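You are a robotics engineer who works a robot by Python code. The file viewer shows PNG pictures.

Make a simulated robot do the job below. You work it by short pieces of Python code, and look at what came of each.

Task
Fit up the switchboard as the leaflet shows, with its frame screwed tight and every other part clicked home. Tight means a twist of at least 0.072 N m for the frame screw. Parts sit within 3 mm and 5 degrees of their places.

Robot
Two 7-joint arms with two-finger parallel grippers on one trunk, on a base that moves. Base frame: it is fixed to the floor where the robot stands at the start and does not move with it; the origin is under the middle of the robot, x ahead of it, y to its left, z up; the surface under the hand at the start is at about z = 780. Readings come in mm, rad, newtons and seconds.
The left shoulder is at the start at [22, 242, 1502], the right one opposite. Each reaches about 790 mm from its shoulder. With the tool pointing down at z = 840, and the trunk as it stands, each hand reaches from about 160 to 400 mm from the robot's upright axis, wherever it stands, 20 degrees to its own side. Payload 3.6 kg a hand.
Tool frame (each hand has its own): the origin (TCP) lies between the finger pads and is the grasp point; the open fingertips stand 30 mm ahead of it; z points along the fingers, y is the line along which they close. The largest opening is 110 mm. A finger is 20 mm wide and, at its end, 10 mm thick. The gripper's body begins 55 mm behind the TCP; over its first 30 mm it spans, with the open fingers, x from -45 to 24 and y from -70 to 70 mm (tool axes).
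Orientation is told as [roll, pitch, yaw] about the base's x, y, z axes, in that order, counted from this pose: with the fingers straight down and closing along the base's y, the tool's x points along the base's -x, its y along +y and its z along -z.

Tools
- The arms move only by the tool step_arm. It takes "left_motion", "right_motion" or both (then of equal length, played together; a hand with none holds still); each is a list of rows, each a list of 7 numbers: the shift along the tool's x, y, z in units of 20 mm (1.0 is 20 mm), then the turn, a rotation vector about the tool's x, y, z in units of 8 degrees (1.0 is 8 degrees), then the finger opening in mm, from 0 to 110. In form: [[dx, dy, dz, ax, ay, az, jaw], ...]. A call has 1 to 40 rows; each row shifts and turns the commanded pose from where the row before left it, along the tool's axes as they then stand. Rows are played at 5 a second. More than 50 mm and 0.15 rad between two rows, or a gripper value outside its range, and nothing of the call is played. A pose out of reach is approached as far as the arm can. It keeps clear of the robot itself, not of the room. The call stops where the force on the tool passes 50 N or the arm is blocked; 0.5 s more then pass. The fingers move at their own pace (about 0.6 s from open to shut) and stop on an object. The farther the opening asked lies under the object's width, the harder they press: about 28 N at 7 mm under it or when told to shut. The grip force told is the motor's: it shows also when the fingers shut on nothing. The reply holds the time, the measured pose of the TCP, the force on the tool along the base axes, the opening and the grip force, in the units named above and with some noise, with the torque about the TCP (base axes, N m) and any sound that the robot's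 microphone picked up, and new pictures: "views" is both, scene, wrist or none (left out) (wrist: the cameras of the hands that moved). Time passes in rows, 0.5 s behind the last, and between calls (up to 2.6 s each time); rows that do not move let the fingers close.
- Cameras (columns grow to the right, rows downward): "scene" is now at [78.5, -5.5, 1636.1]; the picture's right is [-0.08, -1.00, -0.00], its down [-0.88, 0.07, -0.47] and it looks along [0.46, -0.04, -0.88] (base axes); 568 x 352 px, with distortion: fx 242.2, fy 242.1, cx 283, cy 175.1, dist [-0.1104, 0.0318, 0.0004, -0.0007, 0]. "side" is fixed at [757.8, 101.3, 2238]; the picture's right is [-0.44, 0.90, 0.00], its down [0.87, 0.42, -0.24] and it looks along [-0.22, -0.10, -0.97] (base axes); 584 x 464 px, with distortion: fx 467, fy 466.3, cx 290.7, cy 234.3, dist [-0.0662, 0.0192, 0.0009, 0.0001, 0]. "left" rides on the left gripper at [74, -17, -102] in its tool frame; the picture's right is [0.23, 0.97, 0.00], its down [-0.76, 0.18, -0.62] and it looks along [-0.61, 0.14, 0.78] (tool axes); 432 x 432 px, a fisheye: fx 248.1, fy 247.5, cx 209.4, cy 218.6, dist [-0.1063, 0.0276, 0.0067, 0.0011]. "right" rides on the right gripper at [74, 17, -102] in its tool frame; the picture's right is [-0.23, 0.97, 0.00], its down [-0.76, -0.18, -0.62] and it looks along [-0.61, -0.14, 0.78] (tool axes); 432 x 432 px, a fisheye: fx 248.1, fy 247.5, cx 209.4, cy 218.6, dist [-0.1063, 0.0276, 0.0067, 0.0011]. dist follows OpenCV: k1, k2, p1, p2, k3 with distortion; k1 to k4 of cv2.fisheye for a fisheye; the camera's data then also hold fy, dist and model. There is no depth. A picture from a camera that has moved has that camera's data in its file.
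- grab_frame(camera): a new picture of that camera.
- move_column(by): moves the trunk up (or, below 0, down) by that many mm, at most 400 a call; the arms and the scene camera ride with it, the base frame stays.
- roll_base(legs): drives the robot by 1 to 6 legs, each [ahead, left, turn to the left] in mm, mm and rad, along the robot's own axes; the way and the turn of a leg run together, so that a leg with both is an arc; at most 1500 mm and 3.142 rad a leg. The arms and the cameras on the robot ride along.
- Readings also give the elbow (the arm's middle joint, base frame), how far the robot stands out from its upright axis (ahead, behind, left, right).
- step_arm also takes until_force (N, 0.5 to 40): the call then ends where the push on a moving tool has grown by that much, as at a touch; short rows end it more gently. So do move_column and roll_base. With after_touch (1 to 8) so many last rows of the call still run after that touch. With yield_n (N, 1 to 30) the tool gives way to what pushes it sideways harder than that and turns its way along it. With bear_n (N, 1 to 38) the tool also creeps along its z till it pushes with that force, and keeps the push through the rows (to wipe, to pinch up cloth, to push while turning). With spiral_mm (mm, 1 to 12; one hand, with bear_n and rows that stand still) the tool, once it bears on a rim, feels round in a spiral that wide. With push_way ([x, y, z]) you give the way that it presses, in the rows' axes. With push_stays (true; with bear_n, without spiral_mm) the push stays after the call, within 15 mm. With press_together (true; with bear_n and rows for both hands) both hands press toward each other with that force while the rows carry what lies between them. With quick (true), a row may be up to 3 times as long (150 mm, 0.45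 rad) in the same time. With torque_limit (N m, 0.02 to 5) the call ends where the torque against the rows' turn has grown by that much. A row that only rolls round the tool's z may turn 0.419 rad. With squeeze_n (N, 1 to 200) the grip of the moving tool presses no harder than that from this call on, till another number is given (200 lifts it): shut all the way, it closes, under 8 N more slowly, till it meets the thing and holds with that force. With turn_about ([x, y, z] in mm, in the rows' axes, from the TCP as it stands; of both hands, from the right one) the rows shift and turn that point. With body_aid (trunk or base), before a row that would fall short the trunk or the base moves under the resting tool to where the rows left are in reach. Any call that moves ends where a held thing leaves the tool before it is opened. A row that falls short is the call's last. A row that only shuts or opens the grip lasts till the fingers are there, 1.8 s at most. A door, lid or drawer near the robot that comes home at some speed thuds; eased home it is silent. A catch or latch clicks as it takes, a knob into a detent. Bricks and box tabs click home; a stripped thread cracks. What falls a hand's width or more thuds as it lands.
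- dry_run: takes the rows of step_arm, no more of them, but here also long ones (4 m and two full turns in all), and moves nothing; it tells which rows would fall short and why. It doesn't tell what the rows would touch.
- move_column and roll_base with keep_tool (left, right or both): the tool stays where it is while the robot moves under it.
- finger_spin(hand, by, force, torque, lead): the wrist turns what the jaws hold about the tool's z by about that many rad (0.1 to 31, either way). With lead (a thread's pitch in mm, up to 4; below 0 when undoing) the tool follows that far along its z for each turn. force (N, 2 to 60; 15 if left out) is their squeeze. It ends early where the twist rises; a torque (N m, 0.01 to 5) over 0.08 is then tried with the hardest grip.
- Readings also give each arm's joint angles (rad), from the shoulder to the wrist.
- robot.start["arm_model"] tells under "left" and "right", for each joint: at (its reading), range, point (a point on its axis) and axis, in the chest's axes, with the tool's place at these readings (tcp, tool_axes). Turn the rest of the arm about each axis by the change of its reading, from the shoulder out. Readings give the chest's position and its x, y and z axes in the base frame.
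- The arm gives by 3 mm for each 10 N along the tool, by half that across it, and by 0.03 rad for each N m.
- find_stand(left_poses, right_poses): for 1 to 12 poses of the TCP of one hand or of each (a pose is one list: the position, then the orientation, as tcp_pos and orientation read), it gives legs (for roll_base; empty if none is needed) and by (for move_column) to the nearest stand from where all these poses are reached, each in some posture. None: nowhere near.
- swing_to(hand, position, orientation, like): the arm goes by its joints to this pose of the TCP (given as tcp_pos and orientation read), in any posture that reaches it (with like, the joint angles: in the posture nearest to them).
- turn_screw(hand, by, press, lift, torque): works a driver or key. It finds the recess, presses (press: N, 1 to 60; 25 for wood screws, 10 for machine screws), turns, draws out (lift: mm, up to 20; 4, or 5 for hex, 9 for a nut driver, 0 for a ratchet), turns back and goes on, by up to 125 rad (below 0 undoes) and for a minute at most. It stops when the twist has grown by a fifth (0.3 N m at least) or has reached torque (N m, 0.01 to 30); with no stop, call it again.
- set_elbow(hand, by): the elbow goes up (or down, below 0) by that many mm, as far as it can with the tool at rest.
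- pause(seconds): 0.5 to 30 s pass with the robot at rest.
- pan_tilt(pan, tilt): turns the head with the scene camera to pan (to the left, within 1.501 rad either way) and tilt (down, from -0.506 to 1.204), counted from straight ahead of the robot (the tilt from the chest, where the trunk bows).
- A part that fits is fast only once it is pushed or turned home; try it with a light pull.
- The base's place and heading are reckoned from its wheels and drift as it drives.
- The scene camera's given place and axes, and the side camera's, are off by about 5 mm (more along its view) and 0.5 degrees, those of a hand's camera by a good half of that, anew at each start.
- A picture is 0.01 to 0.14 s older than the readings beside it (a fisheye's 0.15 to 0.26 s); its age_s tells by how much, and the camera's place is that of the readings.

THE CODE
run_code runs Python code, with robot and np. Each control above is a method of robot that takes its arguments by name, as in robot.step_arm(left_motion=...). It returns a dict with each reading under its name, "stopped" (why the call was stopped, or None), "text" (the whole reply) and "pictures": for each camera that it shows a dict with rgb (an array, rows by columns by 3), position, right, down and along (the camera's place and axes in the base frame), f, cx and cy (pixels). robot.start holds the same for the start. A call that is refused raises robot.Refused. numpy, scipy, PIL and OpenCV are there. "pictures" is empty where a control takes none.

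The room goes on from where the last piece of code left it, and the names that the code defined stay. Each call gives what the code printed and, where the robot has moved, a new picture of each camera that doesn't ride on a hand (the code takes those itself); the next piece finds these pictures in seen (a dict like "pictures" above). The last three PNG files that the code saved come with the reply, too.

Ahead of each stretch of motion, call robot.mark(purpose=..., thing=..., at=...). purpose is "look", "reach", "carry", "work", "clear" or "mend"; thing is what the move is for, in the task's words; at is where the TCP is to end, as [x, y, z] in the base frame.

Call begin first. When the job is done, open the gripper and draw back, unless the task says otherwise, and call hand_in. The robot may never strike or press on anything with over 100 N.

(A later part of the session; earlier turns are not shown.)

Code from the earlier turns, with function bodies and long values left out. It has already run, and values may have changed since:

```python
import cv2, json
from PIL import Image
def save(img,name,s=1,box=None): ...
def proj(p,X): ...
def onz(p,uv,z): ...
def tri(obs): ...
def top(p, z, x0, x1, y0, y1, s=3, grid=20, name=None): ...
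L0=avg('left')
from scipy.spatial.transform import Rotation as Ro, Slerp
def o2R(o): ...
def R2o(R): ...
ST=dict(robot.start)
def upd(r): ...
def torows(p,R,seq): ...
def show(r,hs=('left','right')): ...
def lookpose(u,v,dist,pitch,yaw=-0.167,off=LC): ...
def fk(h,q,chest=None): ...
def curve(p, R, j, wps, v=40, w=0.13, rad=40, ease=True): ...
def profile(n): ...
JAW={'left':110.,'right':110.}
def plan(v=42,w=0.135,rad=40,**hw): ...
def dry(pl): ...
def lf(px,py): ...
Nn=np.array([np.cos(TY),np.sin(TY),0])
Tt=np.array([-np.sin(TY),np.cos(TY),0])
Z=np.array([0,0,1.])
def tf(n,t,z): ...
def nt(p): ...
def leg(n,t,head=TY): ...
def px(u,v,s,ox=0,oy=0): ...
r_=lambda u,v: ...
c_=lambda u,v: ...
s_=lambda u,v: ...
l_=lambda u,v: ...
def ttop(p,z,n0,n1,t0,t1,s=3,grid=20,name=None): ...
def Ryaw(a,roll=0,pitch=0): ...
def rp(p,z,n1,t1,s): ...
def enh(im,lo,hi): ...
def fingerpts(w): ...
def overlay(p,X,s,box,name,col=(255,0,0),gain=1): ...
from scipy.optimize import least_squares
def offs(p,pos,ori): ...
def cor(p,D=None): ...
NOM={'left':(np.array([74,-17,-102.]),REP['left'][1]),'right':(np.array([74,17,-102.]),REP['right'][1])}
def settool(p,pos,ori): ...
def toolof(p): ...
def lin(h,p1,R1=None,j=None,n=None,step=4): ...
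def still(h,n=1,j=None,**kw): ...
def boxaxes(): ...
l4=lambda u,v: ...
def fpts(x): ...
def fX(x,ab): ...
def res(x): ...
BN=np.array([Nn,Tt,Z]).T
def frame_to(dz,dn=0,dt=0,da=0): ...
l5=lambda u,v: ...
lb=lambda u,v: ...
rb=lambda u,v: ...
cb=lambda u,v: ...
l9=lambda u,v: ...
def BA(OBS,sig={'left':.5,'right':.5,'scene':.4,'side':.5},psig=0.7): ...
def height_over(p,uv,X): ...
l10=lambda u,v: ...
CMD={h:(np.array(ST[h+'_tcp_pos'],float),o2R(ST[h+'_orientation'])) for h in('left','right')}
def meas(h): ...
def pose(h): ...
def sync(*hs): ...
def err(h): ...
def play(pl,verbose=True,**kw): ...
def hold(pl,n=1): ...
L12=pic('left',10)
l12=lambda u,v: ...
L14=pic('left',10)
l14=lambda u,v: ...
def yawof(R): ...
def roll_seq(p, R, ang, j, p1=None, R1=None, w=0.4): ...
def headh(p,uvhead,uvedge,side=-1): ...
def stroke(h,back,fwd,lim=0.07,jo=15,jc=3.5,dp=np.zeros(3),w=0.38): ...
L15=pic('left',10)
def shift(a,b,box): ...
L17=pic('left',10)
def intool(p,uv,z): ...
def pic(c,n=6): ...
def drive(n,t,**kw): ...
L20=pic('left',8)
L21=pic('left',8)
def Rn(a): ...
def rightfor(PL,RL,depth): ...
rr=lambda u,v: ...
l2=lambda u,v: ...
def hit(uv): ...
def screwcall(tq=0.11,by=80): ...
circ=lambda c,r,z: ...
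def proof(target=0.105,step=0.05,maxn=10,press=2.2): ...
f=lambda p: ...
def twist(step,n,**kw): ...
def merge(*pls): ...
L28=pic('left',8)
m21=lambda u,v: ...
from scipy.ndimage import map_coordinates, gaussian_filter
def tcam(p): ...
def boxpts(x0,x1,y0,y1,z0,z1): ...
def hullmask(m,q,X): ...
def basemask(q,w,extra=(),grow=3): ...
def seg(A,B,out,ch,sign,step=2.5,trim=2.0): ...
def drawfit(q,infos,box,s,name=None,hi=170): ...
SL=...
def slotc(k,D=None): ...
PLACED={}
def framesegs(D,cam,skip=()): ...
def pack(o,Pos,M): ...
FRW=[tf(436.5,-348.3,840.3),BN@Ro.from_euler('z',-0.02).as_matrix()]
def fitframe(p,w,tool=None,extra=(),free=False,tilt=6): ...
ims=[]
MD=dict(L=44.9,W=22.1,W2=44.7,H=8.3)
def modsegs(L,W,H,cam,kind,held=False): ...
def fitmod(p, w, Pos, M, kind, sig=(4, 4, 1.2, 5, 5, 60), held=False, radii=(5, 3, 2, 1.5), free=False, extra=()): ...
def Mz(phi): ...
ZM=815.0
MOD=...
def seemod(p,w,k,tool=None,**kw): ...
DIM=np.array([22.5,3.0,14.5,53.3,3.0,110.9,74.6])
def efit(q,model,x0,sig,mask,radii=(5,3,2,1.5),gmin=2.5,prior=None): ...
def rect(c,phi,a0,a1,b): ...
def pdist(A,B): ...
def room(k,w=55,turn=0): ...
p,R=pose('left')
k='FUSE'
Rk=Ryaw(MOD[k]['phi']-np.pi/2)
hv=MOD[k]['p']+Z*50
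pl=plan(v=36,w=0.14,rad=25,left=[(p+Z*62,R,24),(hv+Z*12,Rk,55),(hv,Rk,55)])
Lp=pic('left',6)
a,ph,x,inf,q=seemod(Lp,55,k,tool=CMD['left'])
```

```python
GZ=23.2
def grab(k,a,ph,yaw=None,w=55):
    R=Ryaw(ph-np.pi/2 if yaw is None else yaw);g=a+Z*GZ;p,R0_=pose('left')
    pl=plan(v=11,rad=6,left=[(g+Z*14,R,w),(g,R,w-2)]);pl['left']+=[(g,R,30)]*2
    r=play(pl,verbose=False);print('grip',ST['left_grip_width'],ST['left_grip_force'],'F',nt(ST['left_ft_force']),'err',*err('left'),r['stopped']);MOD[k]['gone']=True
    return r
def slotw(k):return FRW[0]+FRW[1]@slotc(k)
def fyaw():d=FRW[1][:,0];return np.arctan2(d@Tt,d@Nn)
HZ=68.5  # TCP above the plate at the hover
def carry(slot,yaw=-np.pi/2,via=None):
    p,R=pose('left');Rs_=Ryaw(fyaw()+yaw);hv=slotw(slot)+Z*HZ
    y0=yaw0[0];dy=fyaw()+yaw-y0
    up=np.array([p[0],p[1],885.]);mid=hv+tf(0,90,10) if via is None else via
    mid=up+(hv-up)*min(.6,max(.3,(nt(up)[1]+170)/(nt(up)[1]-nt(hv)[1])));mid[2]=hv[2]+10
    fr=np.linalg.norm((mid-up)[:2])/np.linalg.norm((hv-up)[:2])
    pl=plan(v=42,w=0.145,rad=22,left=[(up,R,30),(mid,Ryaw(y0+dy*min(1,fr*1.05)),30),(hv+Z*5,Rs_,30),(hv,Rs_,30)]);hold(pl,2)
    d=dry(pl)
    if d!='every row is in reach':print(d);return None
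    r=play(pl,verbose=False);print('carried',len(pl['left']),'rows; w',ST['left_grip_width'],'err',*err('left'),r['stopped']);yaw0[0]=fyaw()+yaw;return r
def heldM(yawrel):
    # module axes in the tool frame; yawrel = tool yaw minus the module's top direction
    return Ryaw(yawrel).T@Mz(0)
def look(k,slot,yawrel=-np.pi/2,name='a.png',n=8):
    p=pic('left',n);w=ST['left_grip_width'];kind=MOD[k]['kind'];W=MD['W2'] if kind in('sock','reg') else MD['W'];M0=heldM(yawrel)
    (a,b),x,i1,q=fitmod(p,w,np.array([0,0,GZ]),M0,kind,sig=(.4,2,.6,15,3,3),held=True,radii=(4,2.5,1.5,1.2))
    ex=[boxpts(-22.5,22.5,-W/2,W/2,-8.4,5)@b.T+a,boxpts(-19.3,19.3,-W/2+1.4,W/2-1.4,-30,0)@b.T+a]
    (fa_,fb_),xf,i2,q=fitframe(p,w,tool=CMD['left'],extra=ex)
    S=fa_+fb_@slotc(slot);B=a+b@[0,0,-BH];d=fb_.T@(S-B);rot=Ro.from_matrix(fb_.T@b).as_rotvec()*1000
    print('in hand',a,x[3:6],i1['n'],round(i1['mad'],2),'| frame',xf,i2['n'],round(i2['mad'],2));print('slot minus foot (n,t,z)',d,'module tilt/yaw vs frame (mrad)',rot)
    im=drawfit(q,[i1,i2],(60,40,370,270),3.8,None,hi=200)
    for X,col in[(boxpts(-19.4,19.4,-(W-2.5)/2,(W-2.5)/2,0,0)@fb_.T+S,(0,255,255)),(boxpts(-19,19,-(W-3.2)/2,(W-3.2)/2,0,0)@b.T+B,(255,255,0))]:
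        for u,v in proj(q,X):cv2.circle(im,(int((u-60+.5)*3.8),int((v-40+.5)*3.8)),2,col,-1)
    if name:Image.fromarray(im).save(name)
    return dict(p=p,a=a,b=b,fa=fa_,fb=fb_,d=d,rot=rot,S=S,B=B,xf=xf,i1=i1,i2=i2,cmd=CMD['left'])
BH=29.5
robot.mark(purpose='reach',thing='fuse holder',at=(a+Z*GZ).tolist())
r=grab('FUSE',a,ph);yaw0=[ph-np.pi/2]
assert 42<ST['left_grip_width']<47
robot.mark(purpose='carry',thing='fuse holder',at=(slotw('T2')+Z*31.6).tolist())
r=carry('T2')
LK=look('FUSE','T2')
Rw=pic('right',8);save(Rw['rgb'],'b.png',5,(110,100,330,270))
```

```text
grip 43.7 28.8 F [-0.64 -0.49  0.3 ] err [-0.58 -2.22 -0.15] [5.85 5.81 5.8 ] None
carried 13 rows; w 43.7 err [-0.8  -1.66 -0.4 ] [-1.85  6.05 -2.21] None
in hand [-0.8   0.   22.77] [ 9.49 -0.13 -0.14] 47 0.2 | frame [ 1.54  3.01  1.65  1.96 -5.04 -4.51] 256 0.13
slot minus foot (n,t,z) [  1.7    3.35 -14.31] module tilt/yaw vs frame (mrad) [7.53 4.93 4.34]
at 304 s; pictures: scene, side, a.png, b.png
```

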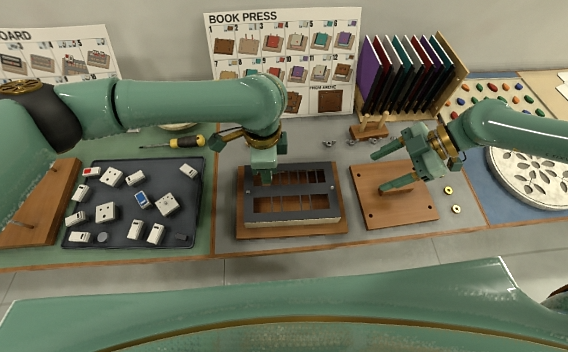

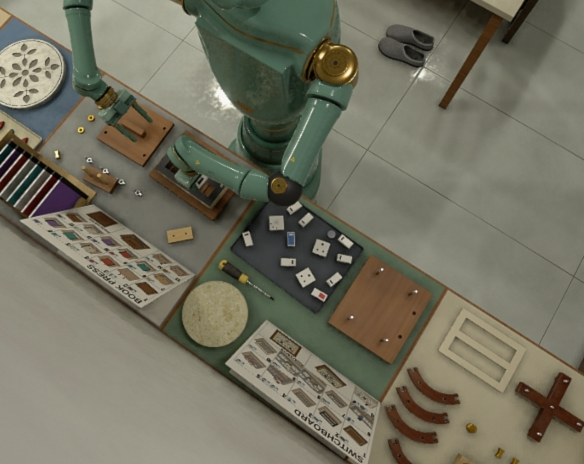

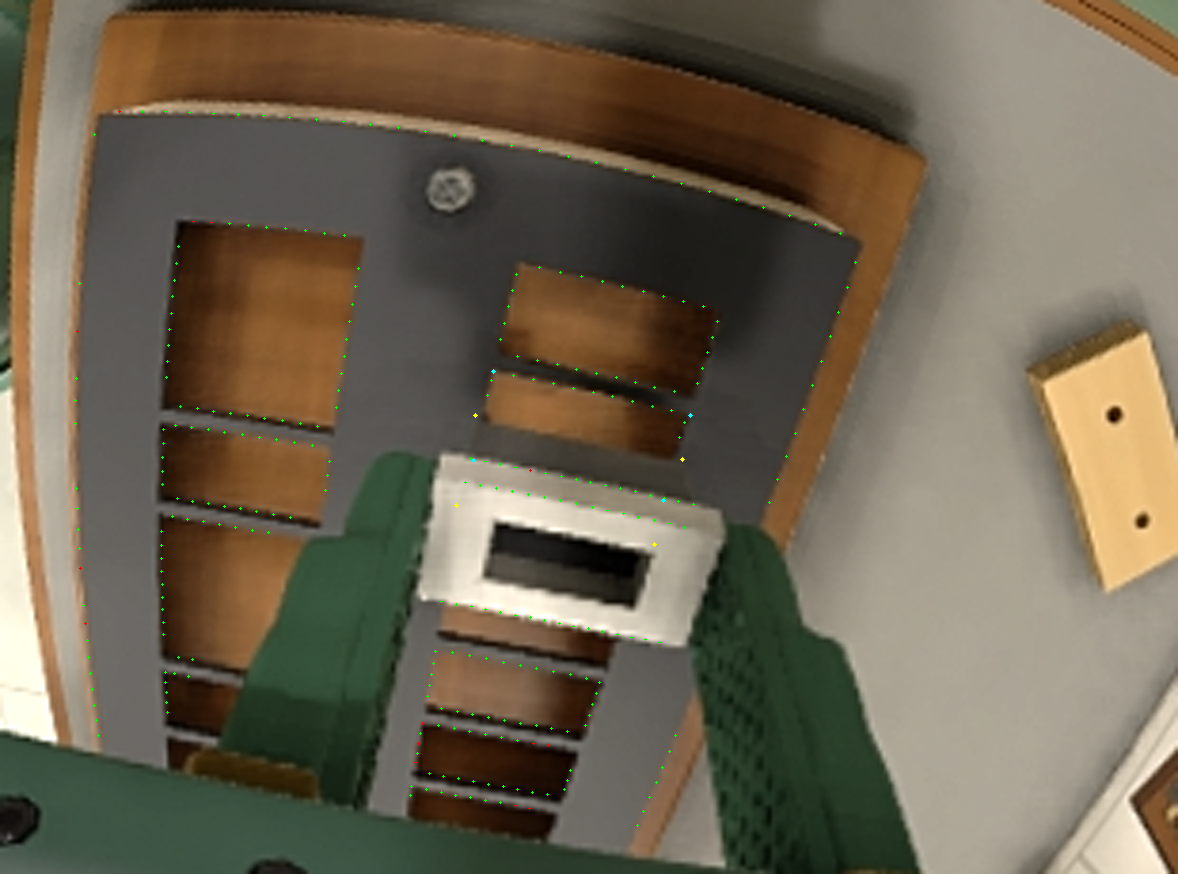

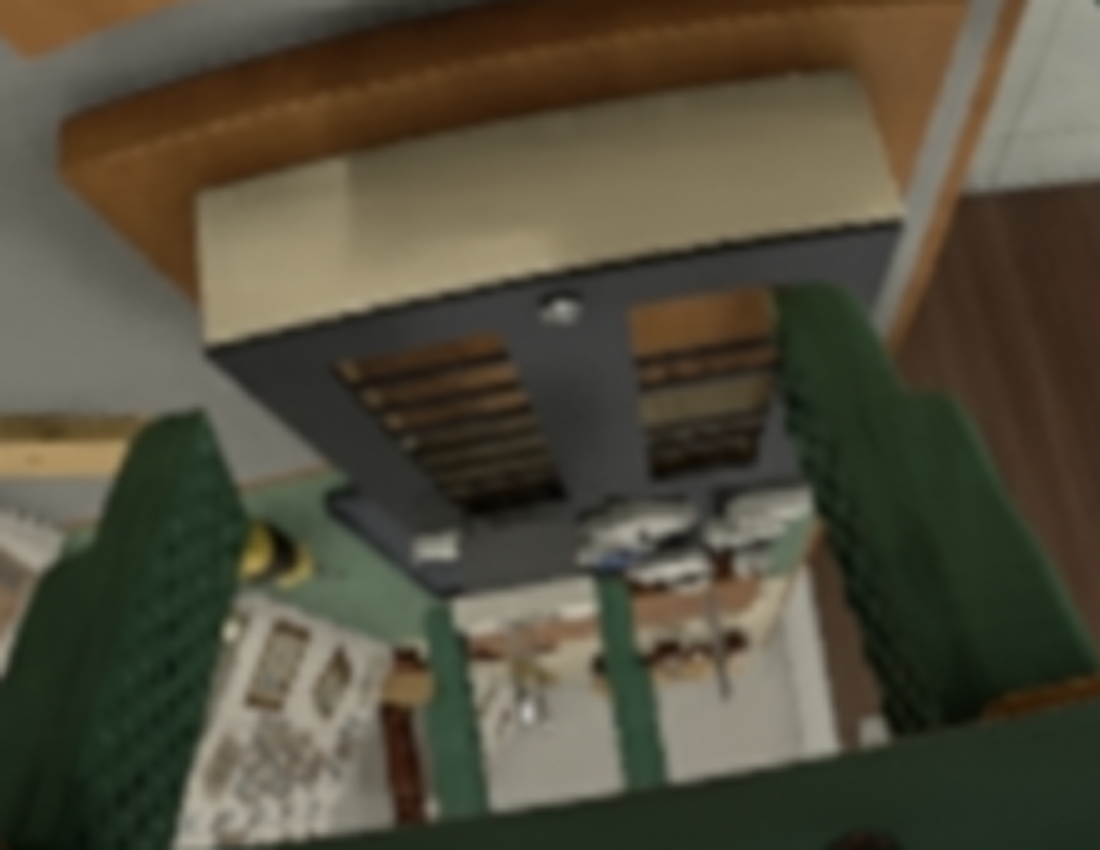

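```python
def aligned(LK,bias=np.zeros(3),tiltk=0.6):
    # commanded pose that has the module's foot at the level of the plate, centred in its slot
    P_,R_=LK['cmd'];Fw=R_@LK['fb'];rv=LK['rot']/1000*[tiltk,tiltk,1];R1_=Ro.from_rotvec(-Fw@rv).as_matrix()@R_
    foot=P_+R_@LK['B'];dd=LK['d']+bias;tgt=foot+Fw[:,0]*dd[0]+Fw[:,1]*dd[1]+Z*dd[2]
    return tgt-R1_@LK['B'],R1_
def lower(LK,bias=np.zeros(3),f=4):
    q,R=aligned(LK,bias);h=-LK['d'][2];sq=[(q+Z*(h-2.5),R,30)];z=h-2.5
    while z>-23:z-=4.5;sq.append((q+Z*z,R,30))
    z0=meas('left')[0][2];r=play({'left':sq},verbose=False,until_force=f)
    dep=z0-meas('left')[0][2]-h;print('depth',round(dep,1),'of 21.1; F',nt(ST['left_ft_force']),'T',nt(ST['left_wrist_torque']),'|',r['stopped'],snd(r));return dep,r
def snd(r):
    known=('left_','right_','time_s','trunk travel','robot x','stands out','chest','head pan','left joints','right joints','stopped')
    return [l for l in r['text'].split('\n') if not l.startswith(known)]
robot.mark(purpose='work',thing='fuse holder',at=(slotw('T2')+Z*31.6).tolist())
dep,r=lower(LK)
LK2=look('FUSE','T2') if dep<3 else None
if LK2 is None:Lq=pic('left',8);save(enh(Lq['rgb'],0,200),'a.png',5,(110,80,320,260))
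```

```text
depth 22.5 of 21.1; F [-0.88 -0.22 -1.  ] T [ 0.    0.07 -0.03] | stopped in row 9 (left hand): the force on the tool changed by as much as was asked; the commanded pose now lies on the row's line, as far along as the tool got ['heard: snap']
at 307 s; pictures: scene, side, a.png
```

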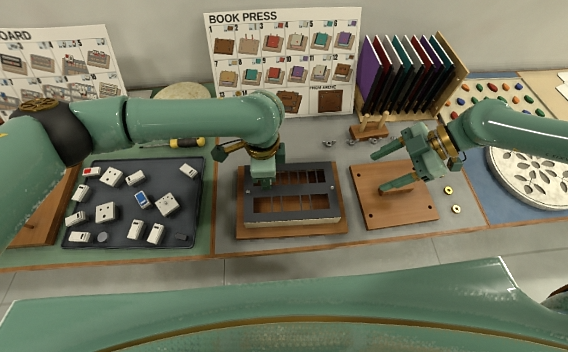

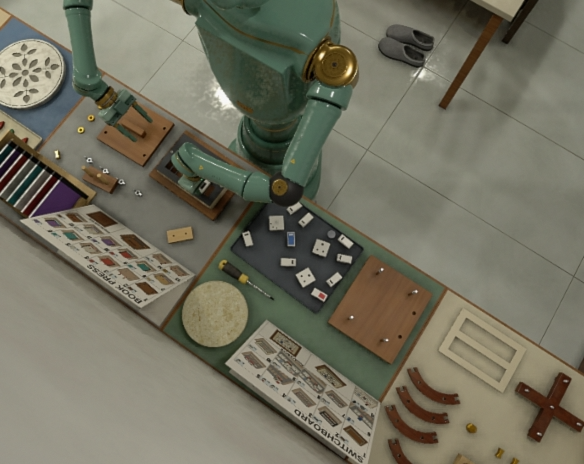

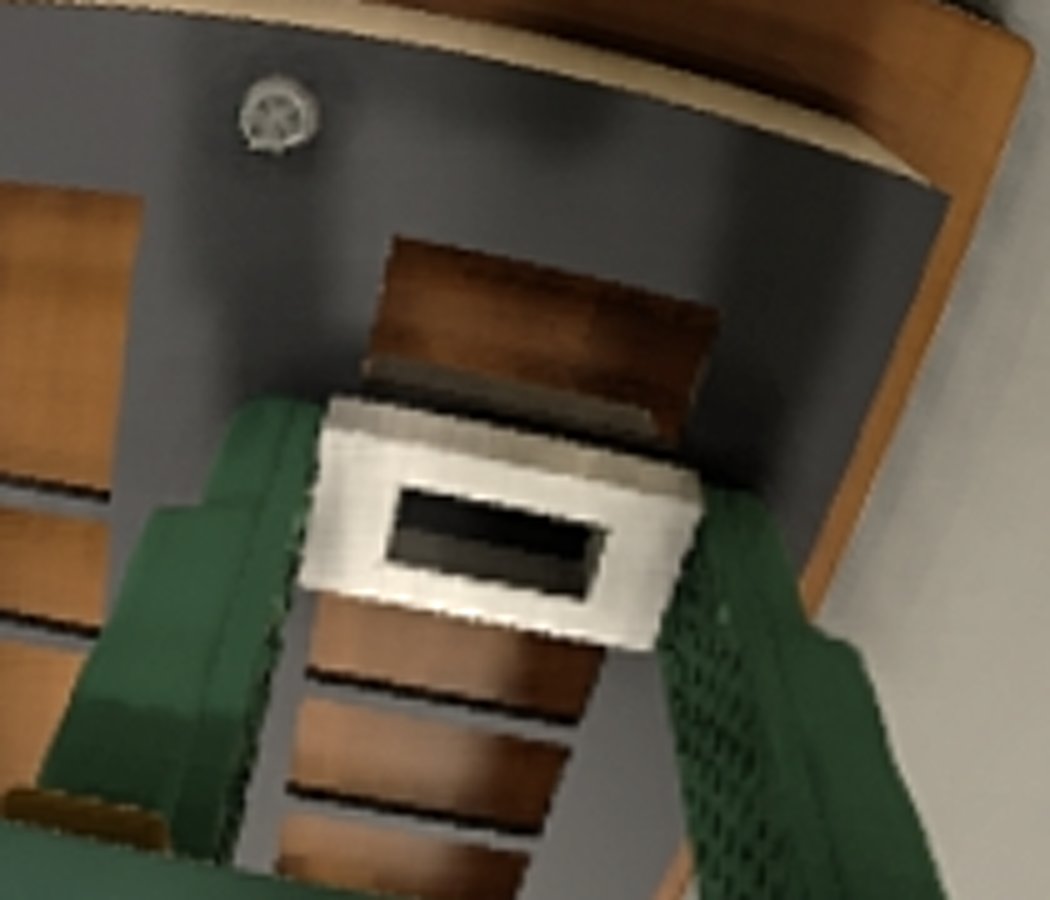

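```python
LK2=look('FUSE','T2')
p,R=pose('left')
r=play({'left':[(p+Z*0.9,R,30)]*3});print(snd(r))
```

```text
in hand [-0.76  0.   22.73] [ 7.76 -0.37 -0.59] 47 0.19 | frame [ 0.26  1.52  0.73  2.99 -0.4  -5.88] 205 0.12
slot minus foot (n,t,z) [-0.05  0.5  21.84] module tilt/yaw vs frame (mrad) [2.76 4.03 1.05]
t 307.3 stopped: None
  left [428.3, -353.2, 871.6] [-0.002, -0.002, -1.736] F [0.8, -0.1, -2.6] T [-0.01, 0.4, -0.03] w 43.7 g 27.9
  | left joints allow a turn about the tool's z of: [3.316, -2.618]
    left ntz [ 472.52 -291.4   871.6 ] err [-0.1  -0.01 -0.9 ] [-0.06 -2.    0.  ] F [ 0.81  0.01 -2.6 ]
[]
at 307 s; pictures: scene, side, a.png
```

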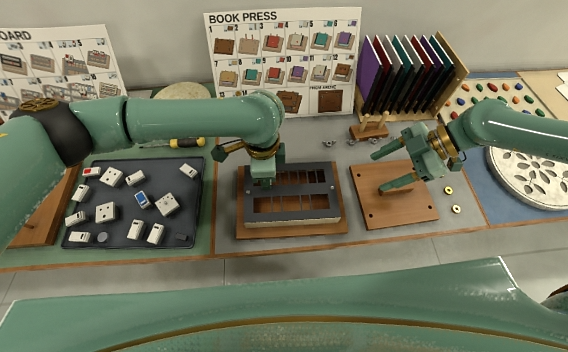

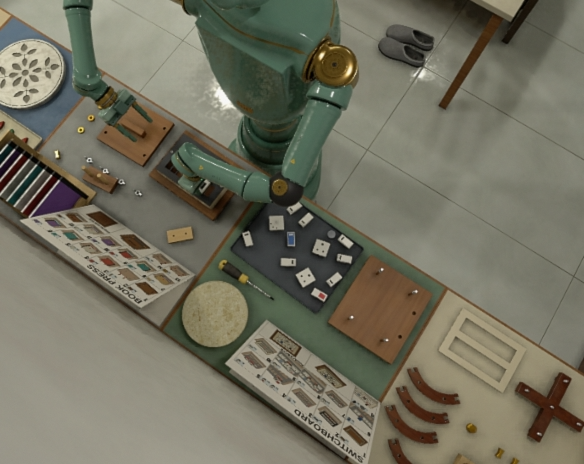

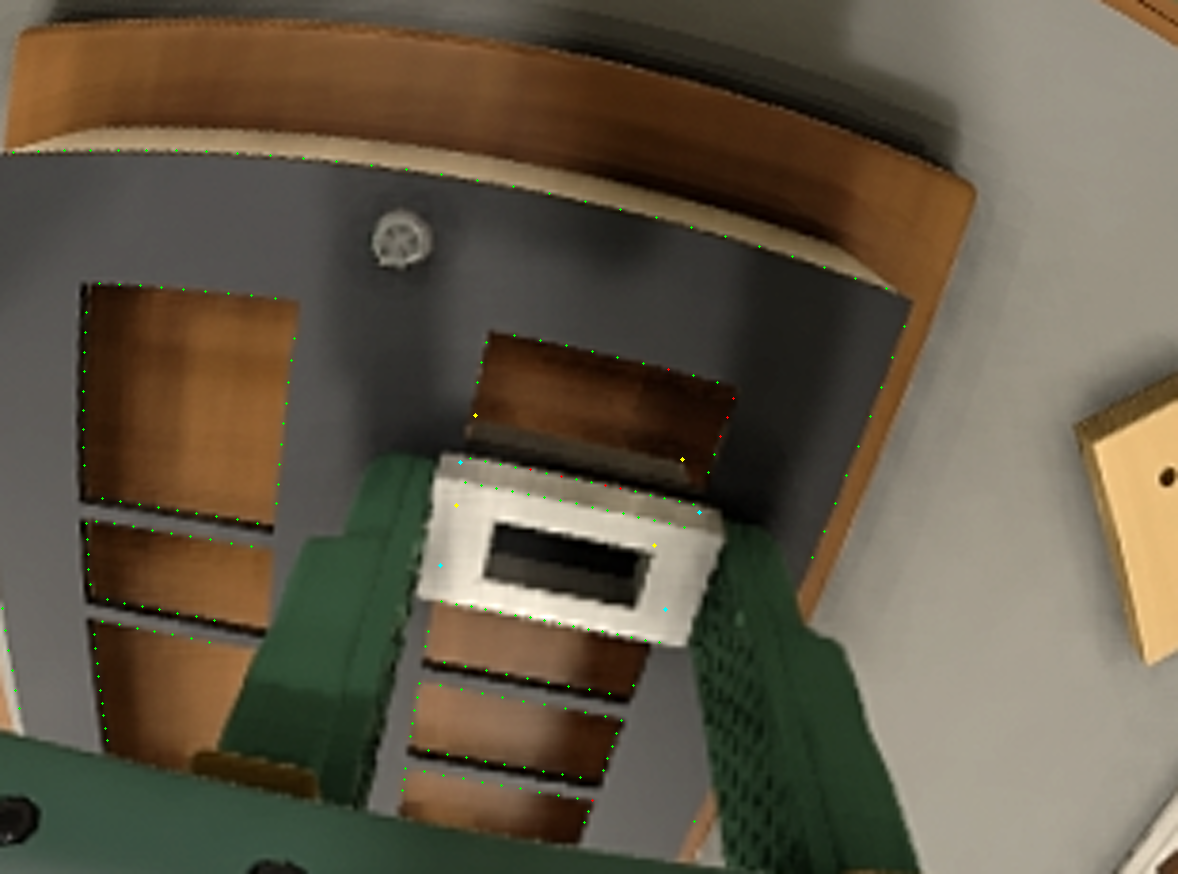

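```python
PLACED['T2']='FUSE'
FRW[0]=FRW[0]+tf(0.5,1.4,0.9);FRW[1]=BN@Ro.from_euler('z',-0.029).as_matrix()
BIAS=np.array([0,-0.4,0])
NAME={'ind':'indicator','sw':'switch','blue':'blue switch','sock':'socket','reg':'regulator'}
def goto_mod(k,yaw,w=55):
    m=MOD[k];p,R=pose('left');Rk=Ryaw(yaw);hv=m['p']+Z*50;y0=yaw0[0]
    up=np.array([p[0],p[1],p[2]+36]);fr=min(.7,max(.3,(-170-nt(up)[1])/(nt(hv)[1]-nt(up)[1])));mid=up+(hv-up)*fr;mid[2]=897
    pl=plan(v=42,w=0.145,rad=20,left=[(up,R,w),(mid,Ryaw(y0+(yaw-y0)*fr),w),(hv+Z*8,Rk,w),(hv,Rk,w)]);pl['left']=[(p,R,w)]+pl['left'];hold(pl,1)
    d=dry(pl)
    if d!='every row is in reach':print(d);return None
    robot.mark(purpose='reach',thing=NAME[m['kind']],at=(m['p']+Z*GZ).tolist())
    r=play(pl,verbose=False);yaw0[0]=yaw;print('reached',len(pl['left']),'rows; err',*err('left'),r['stopped'],snd(r));return r
def fetch(k,yaw,name='a.png'):
    m=MOD[k];rel=yaw-m['phi'];rel=np.round(rel/(np.pi/2))*np.pi/2
    r=goto_mod(k,m['phi']+rel);assert r is not None and not r['stopped']
    Lp=pic('left',6);a,ph,x,inf,q=seemod(Lp,55,k,tool=CMD['left'],radii=(8,5,3,1.5));print('seen',nt(a),x,inf['n'],round(inf['mad'],2))
    drawfit(q,[inf],(100,60,330,260),3.5,name,hi=230)
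    assert inf['n']>=35 and inf['mad']<.3 and np.abs(x[:3]).max()<6 and abs(x[5])<90
    ph=m['phi']+x[5]/1000;r=grab(k,a,ph,ph+rel);yaw0[0]=ph+rel;m['rel']=rel
    assert 42<ST['left_grip_width']<47
def install(k,slot,yawp=None,name='b.png'):
    m=MOD[k];yawp=m['rel'] if yawp is None else yawp
    robot.mark(purpose='carry',thing=NAME[m['kind']],at=(slotw(slot)+Z*31).tolist())
    r=carry(slot,yawp);assert r is not None and not r['stopped']
    global LK
    LK=look(k,slot,m['rel'],name)
    assert LK['i1']['n']>=25 and LK['i2']['n']>=60 and LK['i2']['mad']<.25 and LK['i1']['mad']<.35 and np.abs(LK['d'][:2]).max()<6 and -20<LK['d'][2]<-10
    robot.mark(purpose='work',thing=NAME[m['kind']],at=(slotw(slot)+Z*31).tolist())
    dep,r=lower(LK,BIAS)
    if 'snap' in r['text']:PLACED[slot]=k
    return dep,r
fetch('IND',0.0)
dep,r=install('IND','T1')
Lq=pic('left',6);save(enh(Lq['rgb'],0,200),'c.png',4,(110,80,320,260))
```

```text
reached 17 rows; err [0.43 0.62 2.2 ] [-3.03  0.89 -1.53] None ['heard: pop']
seen [549.44 197.36 813.43] [ 1.99  3.45 -1.57 -0.18 -0.15 19.7 ] 70 0.09
grip 43.8 27.5 F [ 0.54 -0.23 -0.5 ] err [0.23 0.87 1.97] [-4.65 -6.28 -0.24] None
carried 17 rows; w 43.8 err [ 0.75 -0.84  0.4 ] [ 1.83 -6.05  2.79] None
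in hand [-0.38 -0.   23.39] [11.77 -0.33 -0.49] 44 0.19 | frame [-0.71  0.41  0.54  1.04  6.38  0.53] 214 0.13
slot minus foot (n,t,z) [ -0.67   0.44 -15.21] module tilt/yaw vs frame (mrad) [10.73 -6.72 -0.98]
depth 21.2 of 21.1; F [2.27 1.12 2.1 ] T [0.02 0.01 0.01] | stopped in row 9 (left hand): the force on the tool changed by as much as was asked; the commanded pose now lies on the row's line, as far along as the tool got ['heard: snap']
at 319 s; pictures: scene, side, a.png, b.png, c.png
```

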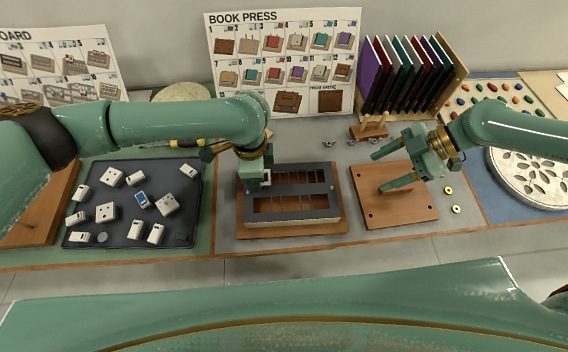

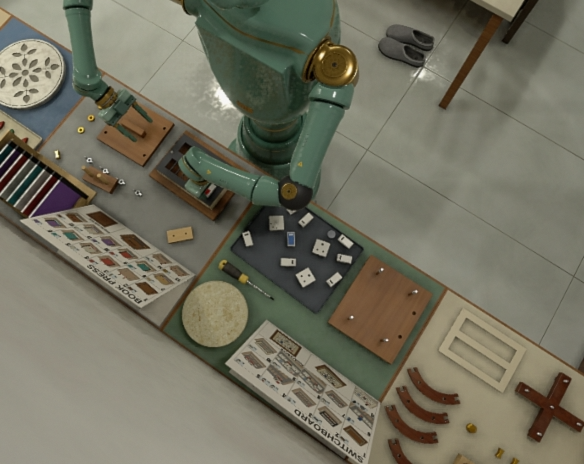

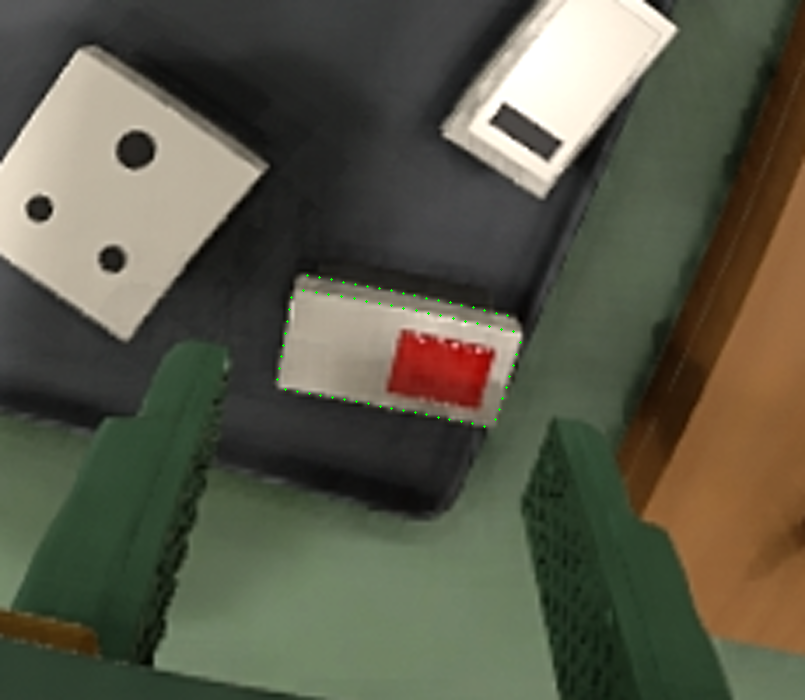

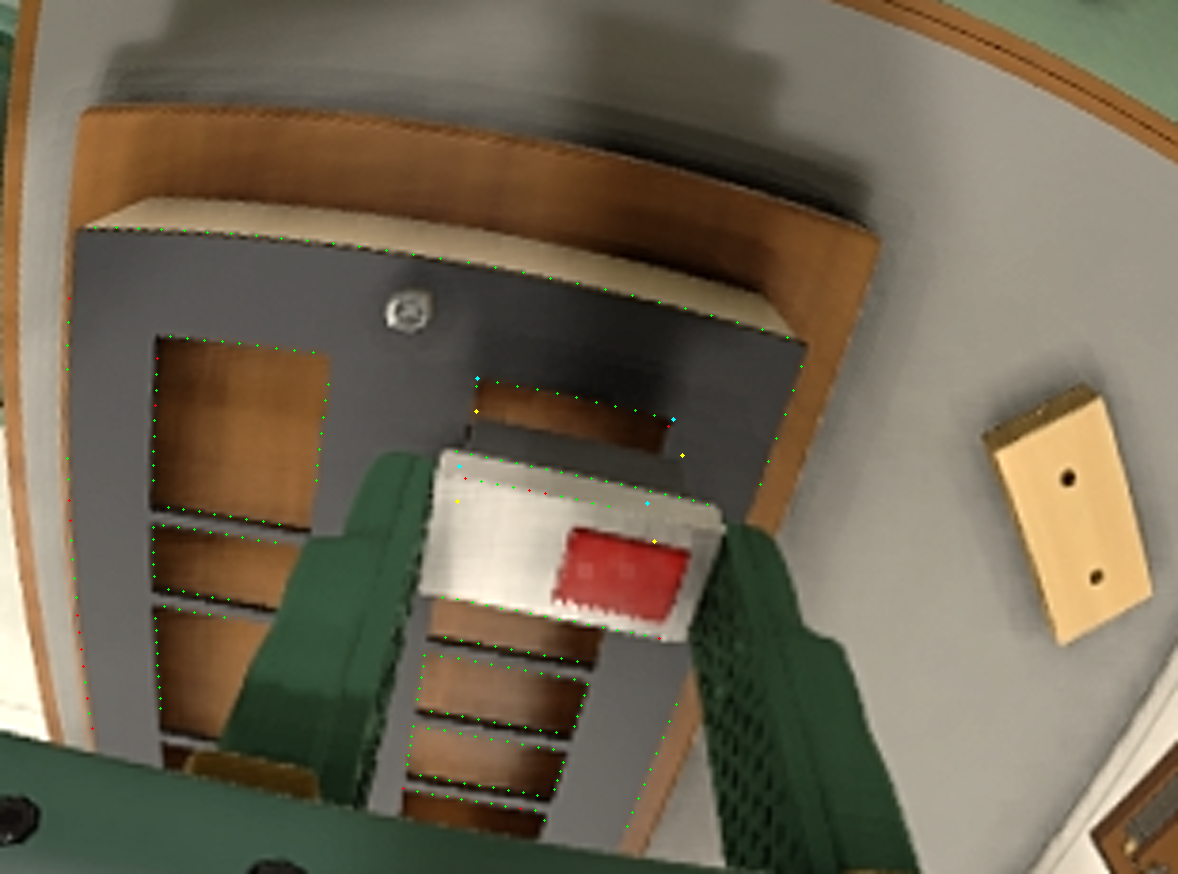

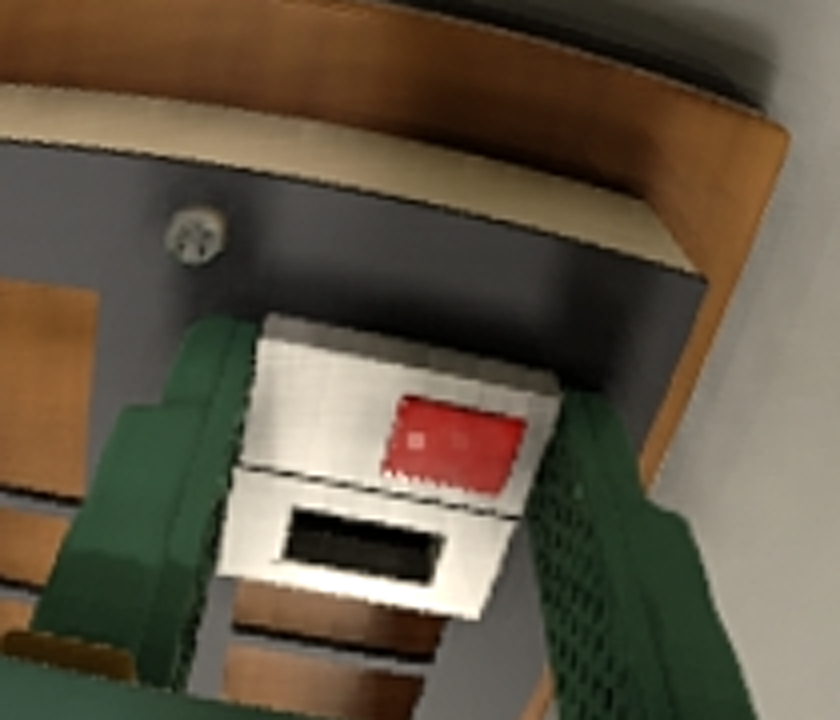

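```python
import inspect
print(MD,BH,BIAS,SL,yaw0,JAW)
for k,m in MOD.items():print(k,{kk:(nt(v) if kk=='p' else v) for kk,v in m.items()})
print(nt(CMD['left'][0]),nt(meas('left')[0]),ST['left_ft_force'],ST['left_wrist_torque'])
print(nt(slotw('T1')),nt(slotw('T2')))
```

```text
{'L': 45.0, 'W': 22.0, 'W2': 44.5, 'H': 8.4} 29.5 [ 0.  -0.4  0. ] {'T1': (1, 3.5, 1), 'T2': (1, 2.5, 1), 'T3': (1, 1.5, 1), 'T4': (1, 0.5, 1), 'T5': (1, -0.5, 1), 'T6': (1, -1.5, 1), 'T7': (1, -2.5, 1), 'T8': (1, -3.5, 1), 'B1': (-1, 3, 2), 'B2': (-1, 1.5, 1), 'B3': (-1, 0, 2), 'B4': (-1, -1.5, 1), 'B5': (-1, -3, 2)} [np.float64(-1.5997963267948965)] {'left': 30.0, 'right': 70.0}
IND {'kind': 'ind', 'p': array([552.97, 195.5 , 815.  ]), 'phi': np.float64(1.6083232227282942), 'L0': (array([577.45, 108.85, 815.14]), np.float64(1.6083232227282942)), 'gone': True, 'rel': np.float64(-1.5707963267948966)}
FUSE {'kind': 'fuse', 'p': array([515.9,  -3. , 815. ]), 'phi': np.float64(-1.0367255756846316), 'L0': (array([512.98, -83.75, 815.1 ]), np.float64(2.102842299202374)), 'gone': True}
Sa {'kind': 'sw', 'p': array([520.3,  63. , 815. ]), 'phi': np.float64(2.131047016685076)}
Sb {'kind': 'sw', 'p': array([528.27, -84.86, 815.  ]), 'phi': np.float64(-2.2648672413322855), 'L0': (array([ 514.69, -165.51,  814.85]), np.float64(-2.2648672413322855))}
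Sc {'kind': 'sw', 'p': array([488.67, 208.97, 815.  ]), 'phi': np.float64(-0.31631160069982667), 'L0': (array([515.59, 130.98, 814.87]), np.float64(-0.31631160069982667))}
Sd {'kind': 'sw', 'p': array([415.56, 200.89, 815.  ]), 'phi': np.float64(-1.2170177172990047), 'L0': (array([442.07, 132.97, 817.01]), np.float64(-1.2170177172990047))}
Se {'kind': 'sw', 'p': array([368.2 , 175.21, 815.  ]), 'phi': np.float64(-1.7014464069895712), 'L0': (array([391.64, 114.  , 814.67]), np.float64(-1.7014464069895712))}
Sf {'kind': 'sw', 'p': array([378.17,  31.34, 815.  ]), 'phi': np.float64(-0.21788799346415627), 'L0': (array([381.86, -29.9 , 814.96]), np.float64(-0.21788799346415627))}
Sg {'kind': 'sw', 'p': array([363.1, -19.6, 815. ]), 'phi': np.float64(-0.32114058236695664), 'L0': (array([359.78, -77.54, 814.94]), np.float64(-0.3359990959187519))}
BLUE {'kind': 'blue', 'p': array([454.6,  29.5, 815. ]), 'phi': np.float64(-2.5237460983838003), 'L0': (array([457.35, -42.41, 814.98]), np.float64(-2.540265551046461))}
K1 {'kind': 'sock', 'p': array([532. , 131.5, 815. ]), 'phi': np.float64(2.6738444140553126), 'L0': (array([549.05,  48.65, 812.78]), np.float64(2.6736569841779305))}
K2 {'kind': 'sock', 'p': array([427.5, 122.5, 815. ]), 'phi': np.float64(-2.909463863074547), 'L0': (array([444.14,  53.11, 811.73]), np.float64(-2.9099374187042186))}
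REG {'kind': 'reg', 'p': array([436.3, -38.5, 815. ]), 'phi': np.float64(0.6370451769779303), 'L0': (array([ 429.41, -106.97,  814.91]), np.float64(0.6277067065526641))}
[ 472.11 -268.64  873.7 ] [ 472.11 -268.64  873.7 ] [2.4, 0.8, 2.1] [0.02, 0.01, 0.01]
[ 473.17 -269.17  841.2 ] [ 472.52 -291.66  841.2 ]
at 319 s; pictures: none, as the robot has not moved
```

```python
L=pic('left',6);Rr=pic('right',8);S=pic('scene',4)
Image.fromarray(cv2.resize(L['rgb'].astype(np.uint8),None,fx=2.4,fy=2.4,interpolation=cv2.INTER_CUBIC)).save('a.png')
Image.fromarray(cv2.resize(Rr['rgb'].astype(np.uint8),None,fx=2.4,fy=2.4,interpolation=cv2.INTER_CUBIC)).save('b.png')
Image.fromarray(cv2.resize(S['rgb'].astype(np.uint8),None,fx=2,fy=2,interpolation=cv2.INTER_CUBIC)).save('c.png')
```

```text
at 319 s; pictures: a.png, b.png, c.png
```

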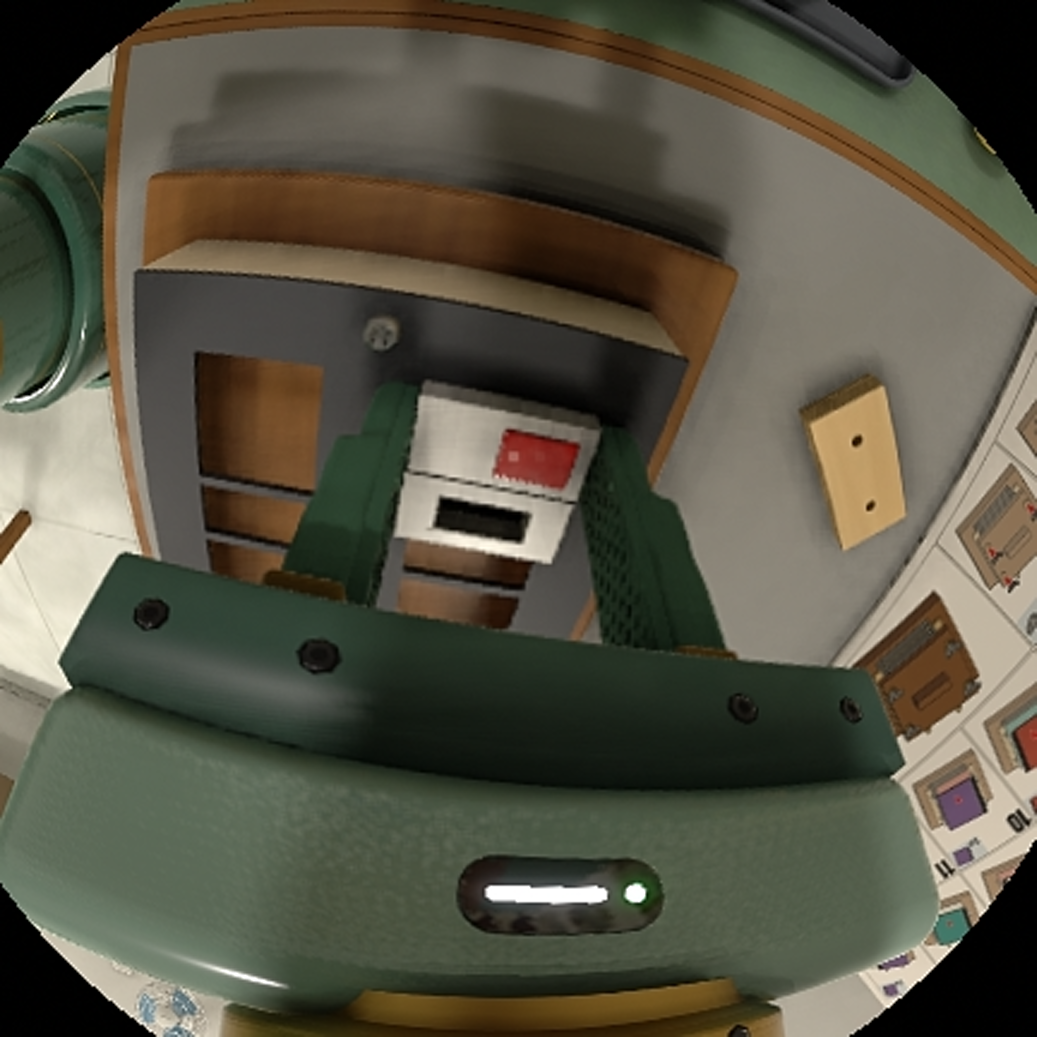

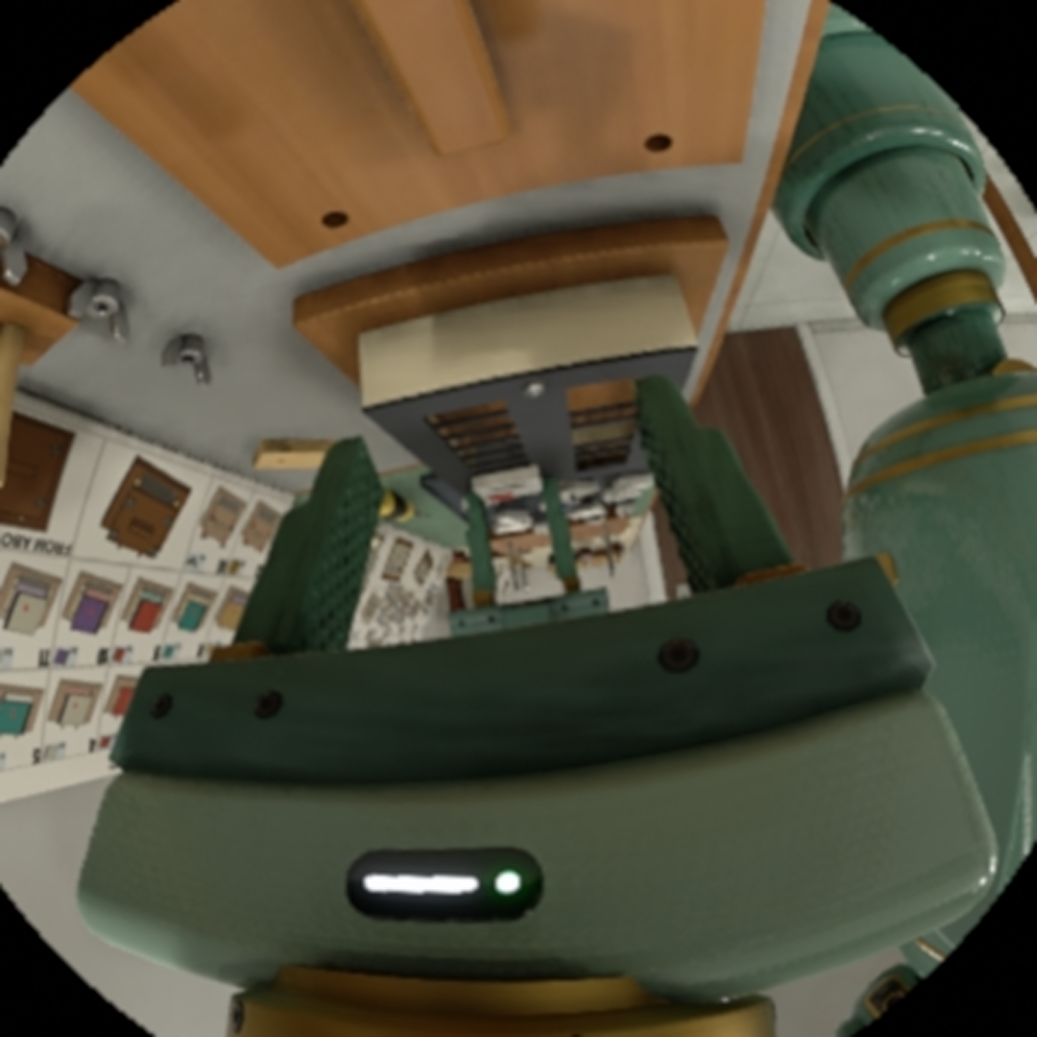

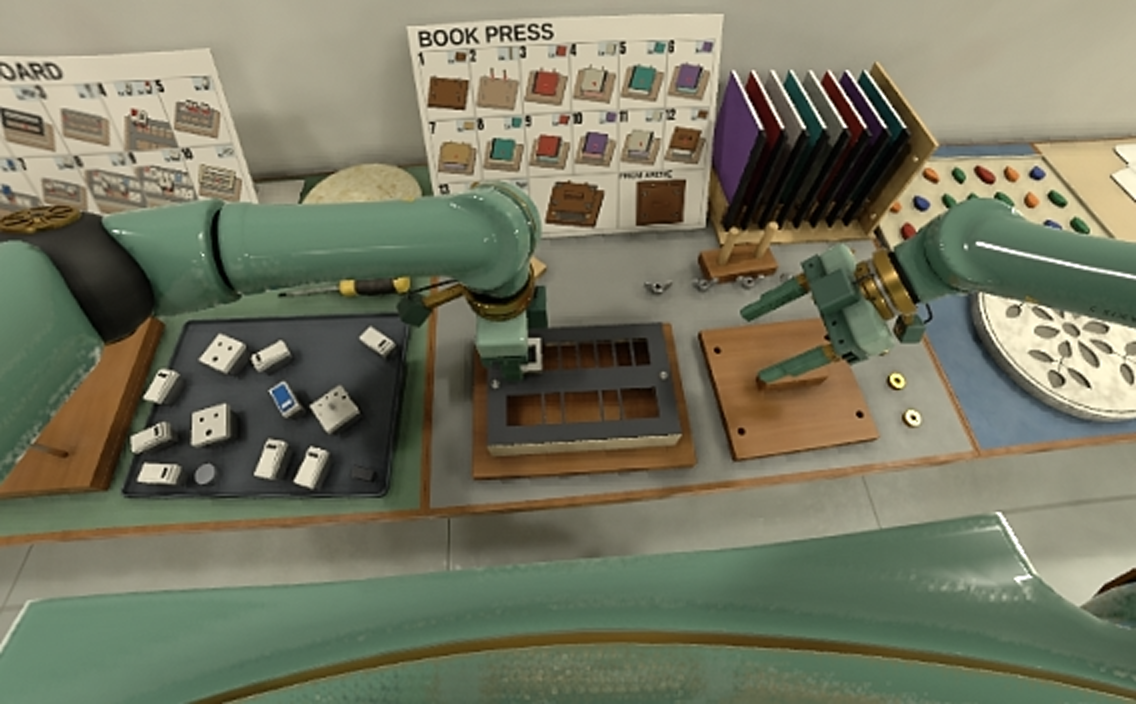

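```python
p,R=pose('left');d=slotw('T2')-slotw('T1')
robot.mark(purpose='mend',thing='fuse holder',at=(p+d+Z*5.5).tolist())
sq=[(p,R,52),(p+Z*5,R,52),(p+Z*11.5+d*.15,R,50),(p+Z*12+d*.6,R,36),(p+Z*11+d,R,23),(p+Z*9.5+d,R,23)]
r=play({'left':sq},verbose=False);print(r['stopped'],snd(r),ST['left_grip_width'],nt(ST['left_ft_force']),nt(meas('left')[0]))
L=pic('left',4);save(L['rgb'].astype(np.uint8),'a.png',3.5,(100,100,330,280))
```

```text
None [] 22.7 [-0.71  0.   -0.7 ] [ 472.58 -292.5   882.8 ]
at 321 s; pictures: scene, side, a.png
```

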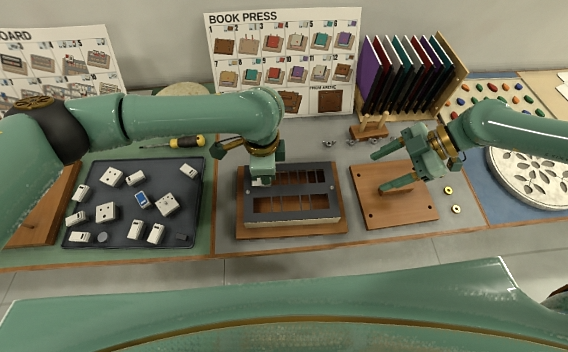

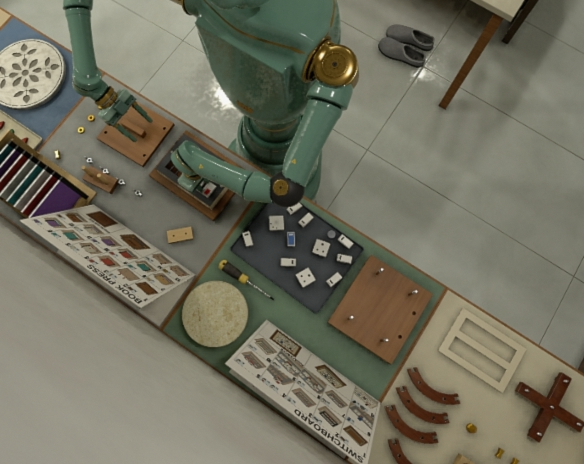

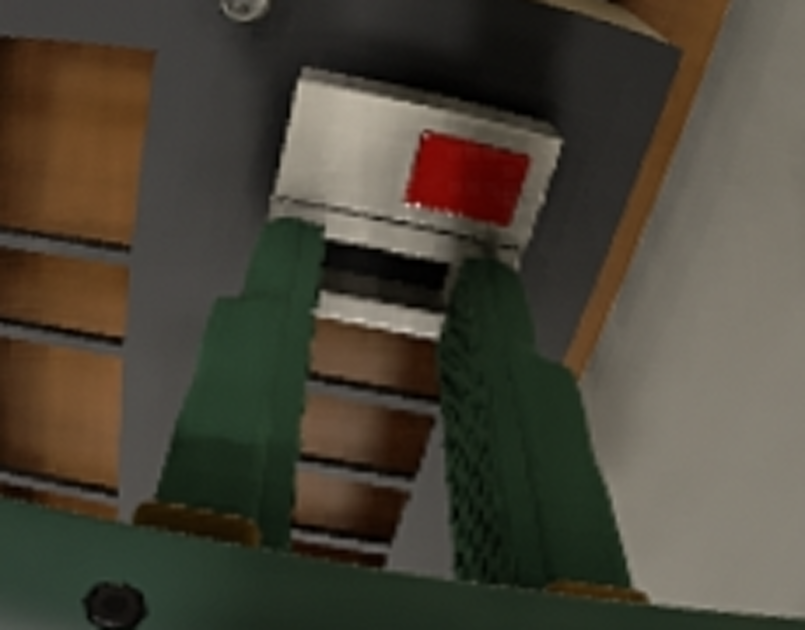

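```python
p,R=pose('left');z0=meas('left')[0][2]
sq=[(p-Z*z,R,23) for z in(2,4,5.5,7,8.5,10)]
r=play({'left':sq},verbose=False,until_force=7);print(r['stopped'],snd(r),ST['left_grip_width'],nt(ST['left_ft_force']),nt(ST['left_wrist_torque']),nt(meas('left')[0]),z0-meas('left')[0][2])
L=pic('left',4);save(L['rgb'].astype(np.uint8),'a.png',3.5,(100,100,330,280))
```

```text
stopped in row 5 (left hand): the force on the tool changed by as much as was asked; the commanded pose now lies on the row's line, as far along as the tool got ['heard: snap'] 22.6 [-0.21  0.07  2.  ] [ 0.03 -0.03 -0.01] [ 472.6  -291.19  880.5 ] 2.2999999999999545
at 323 s; pictures: scene, side, a.png
```

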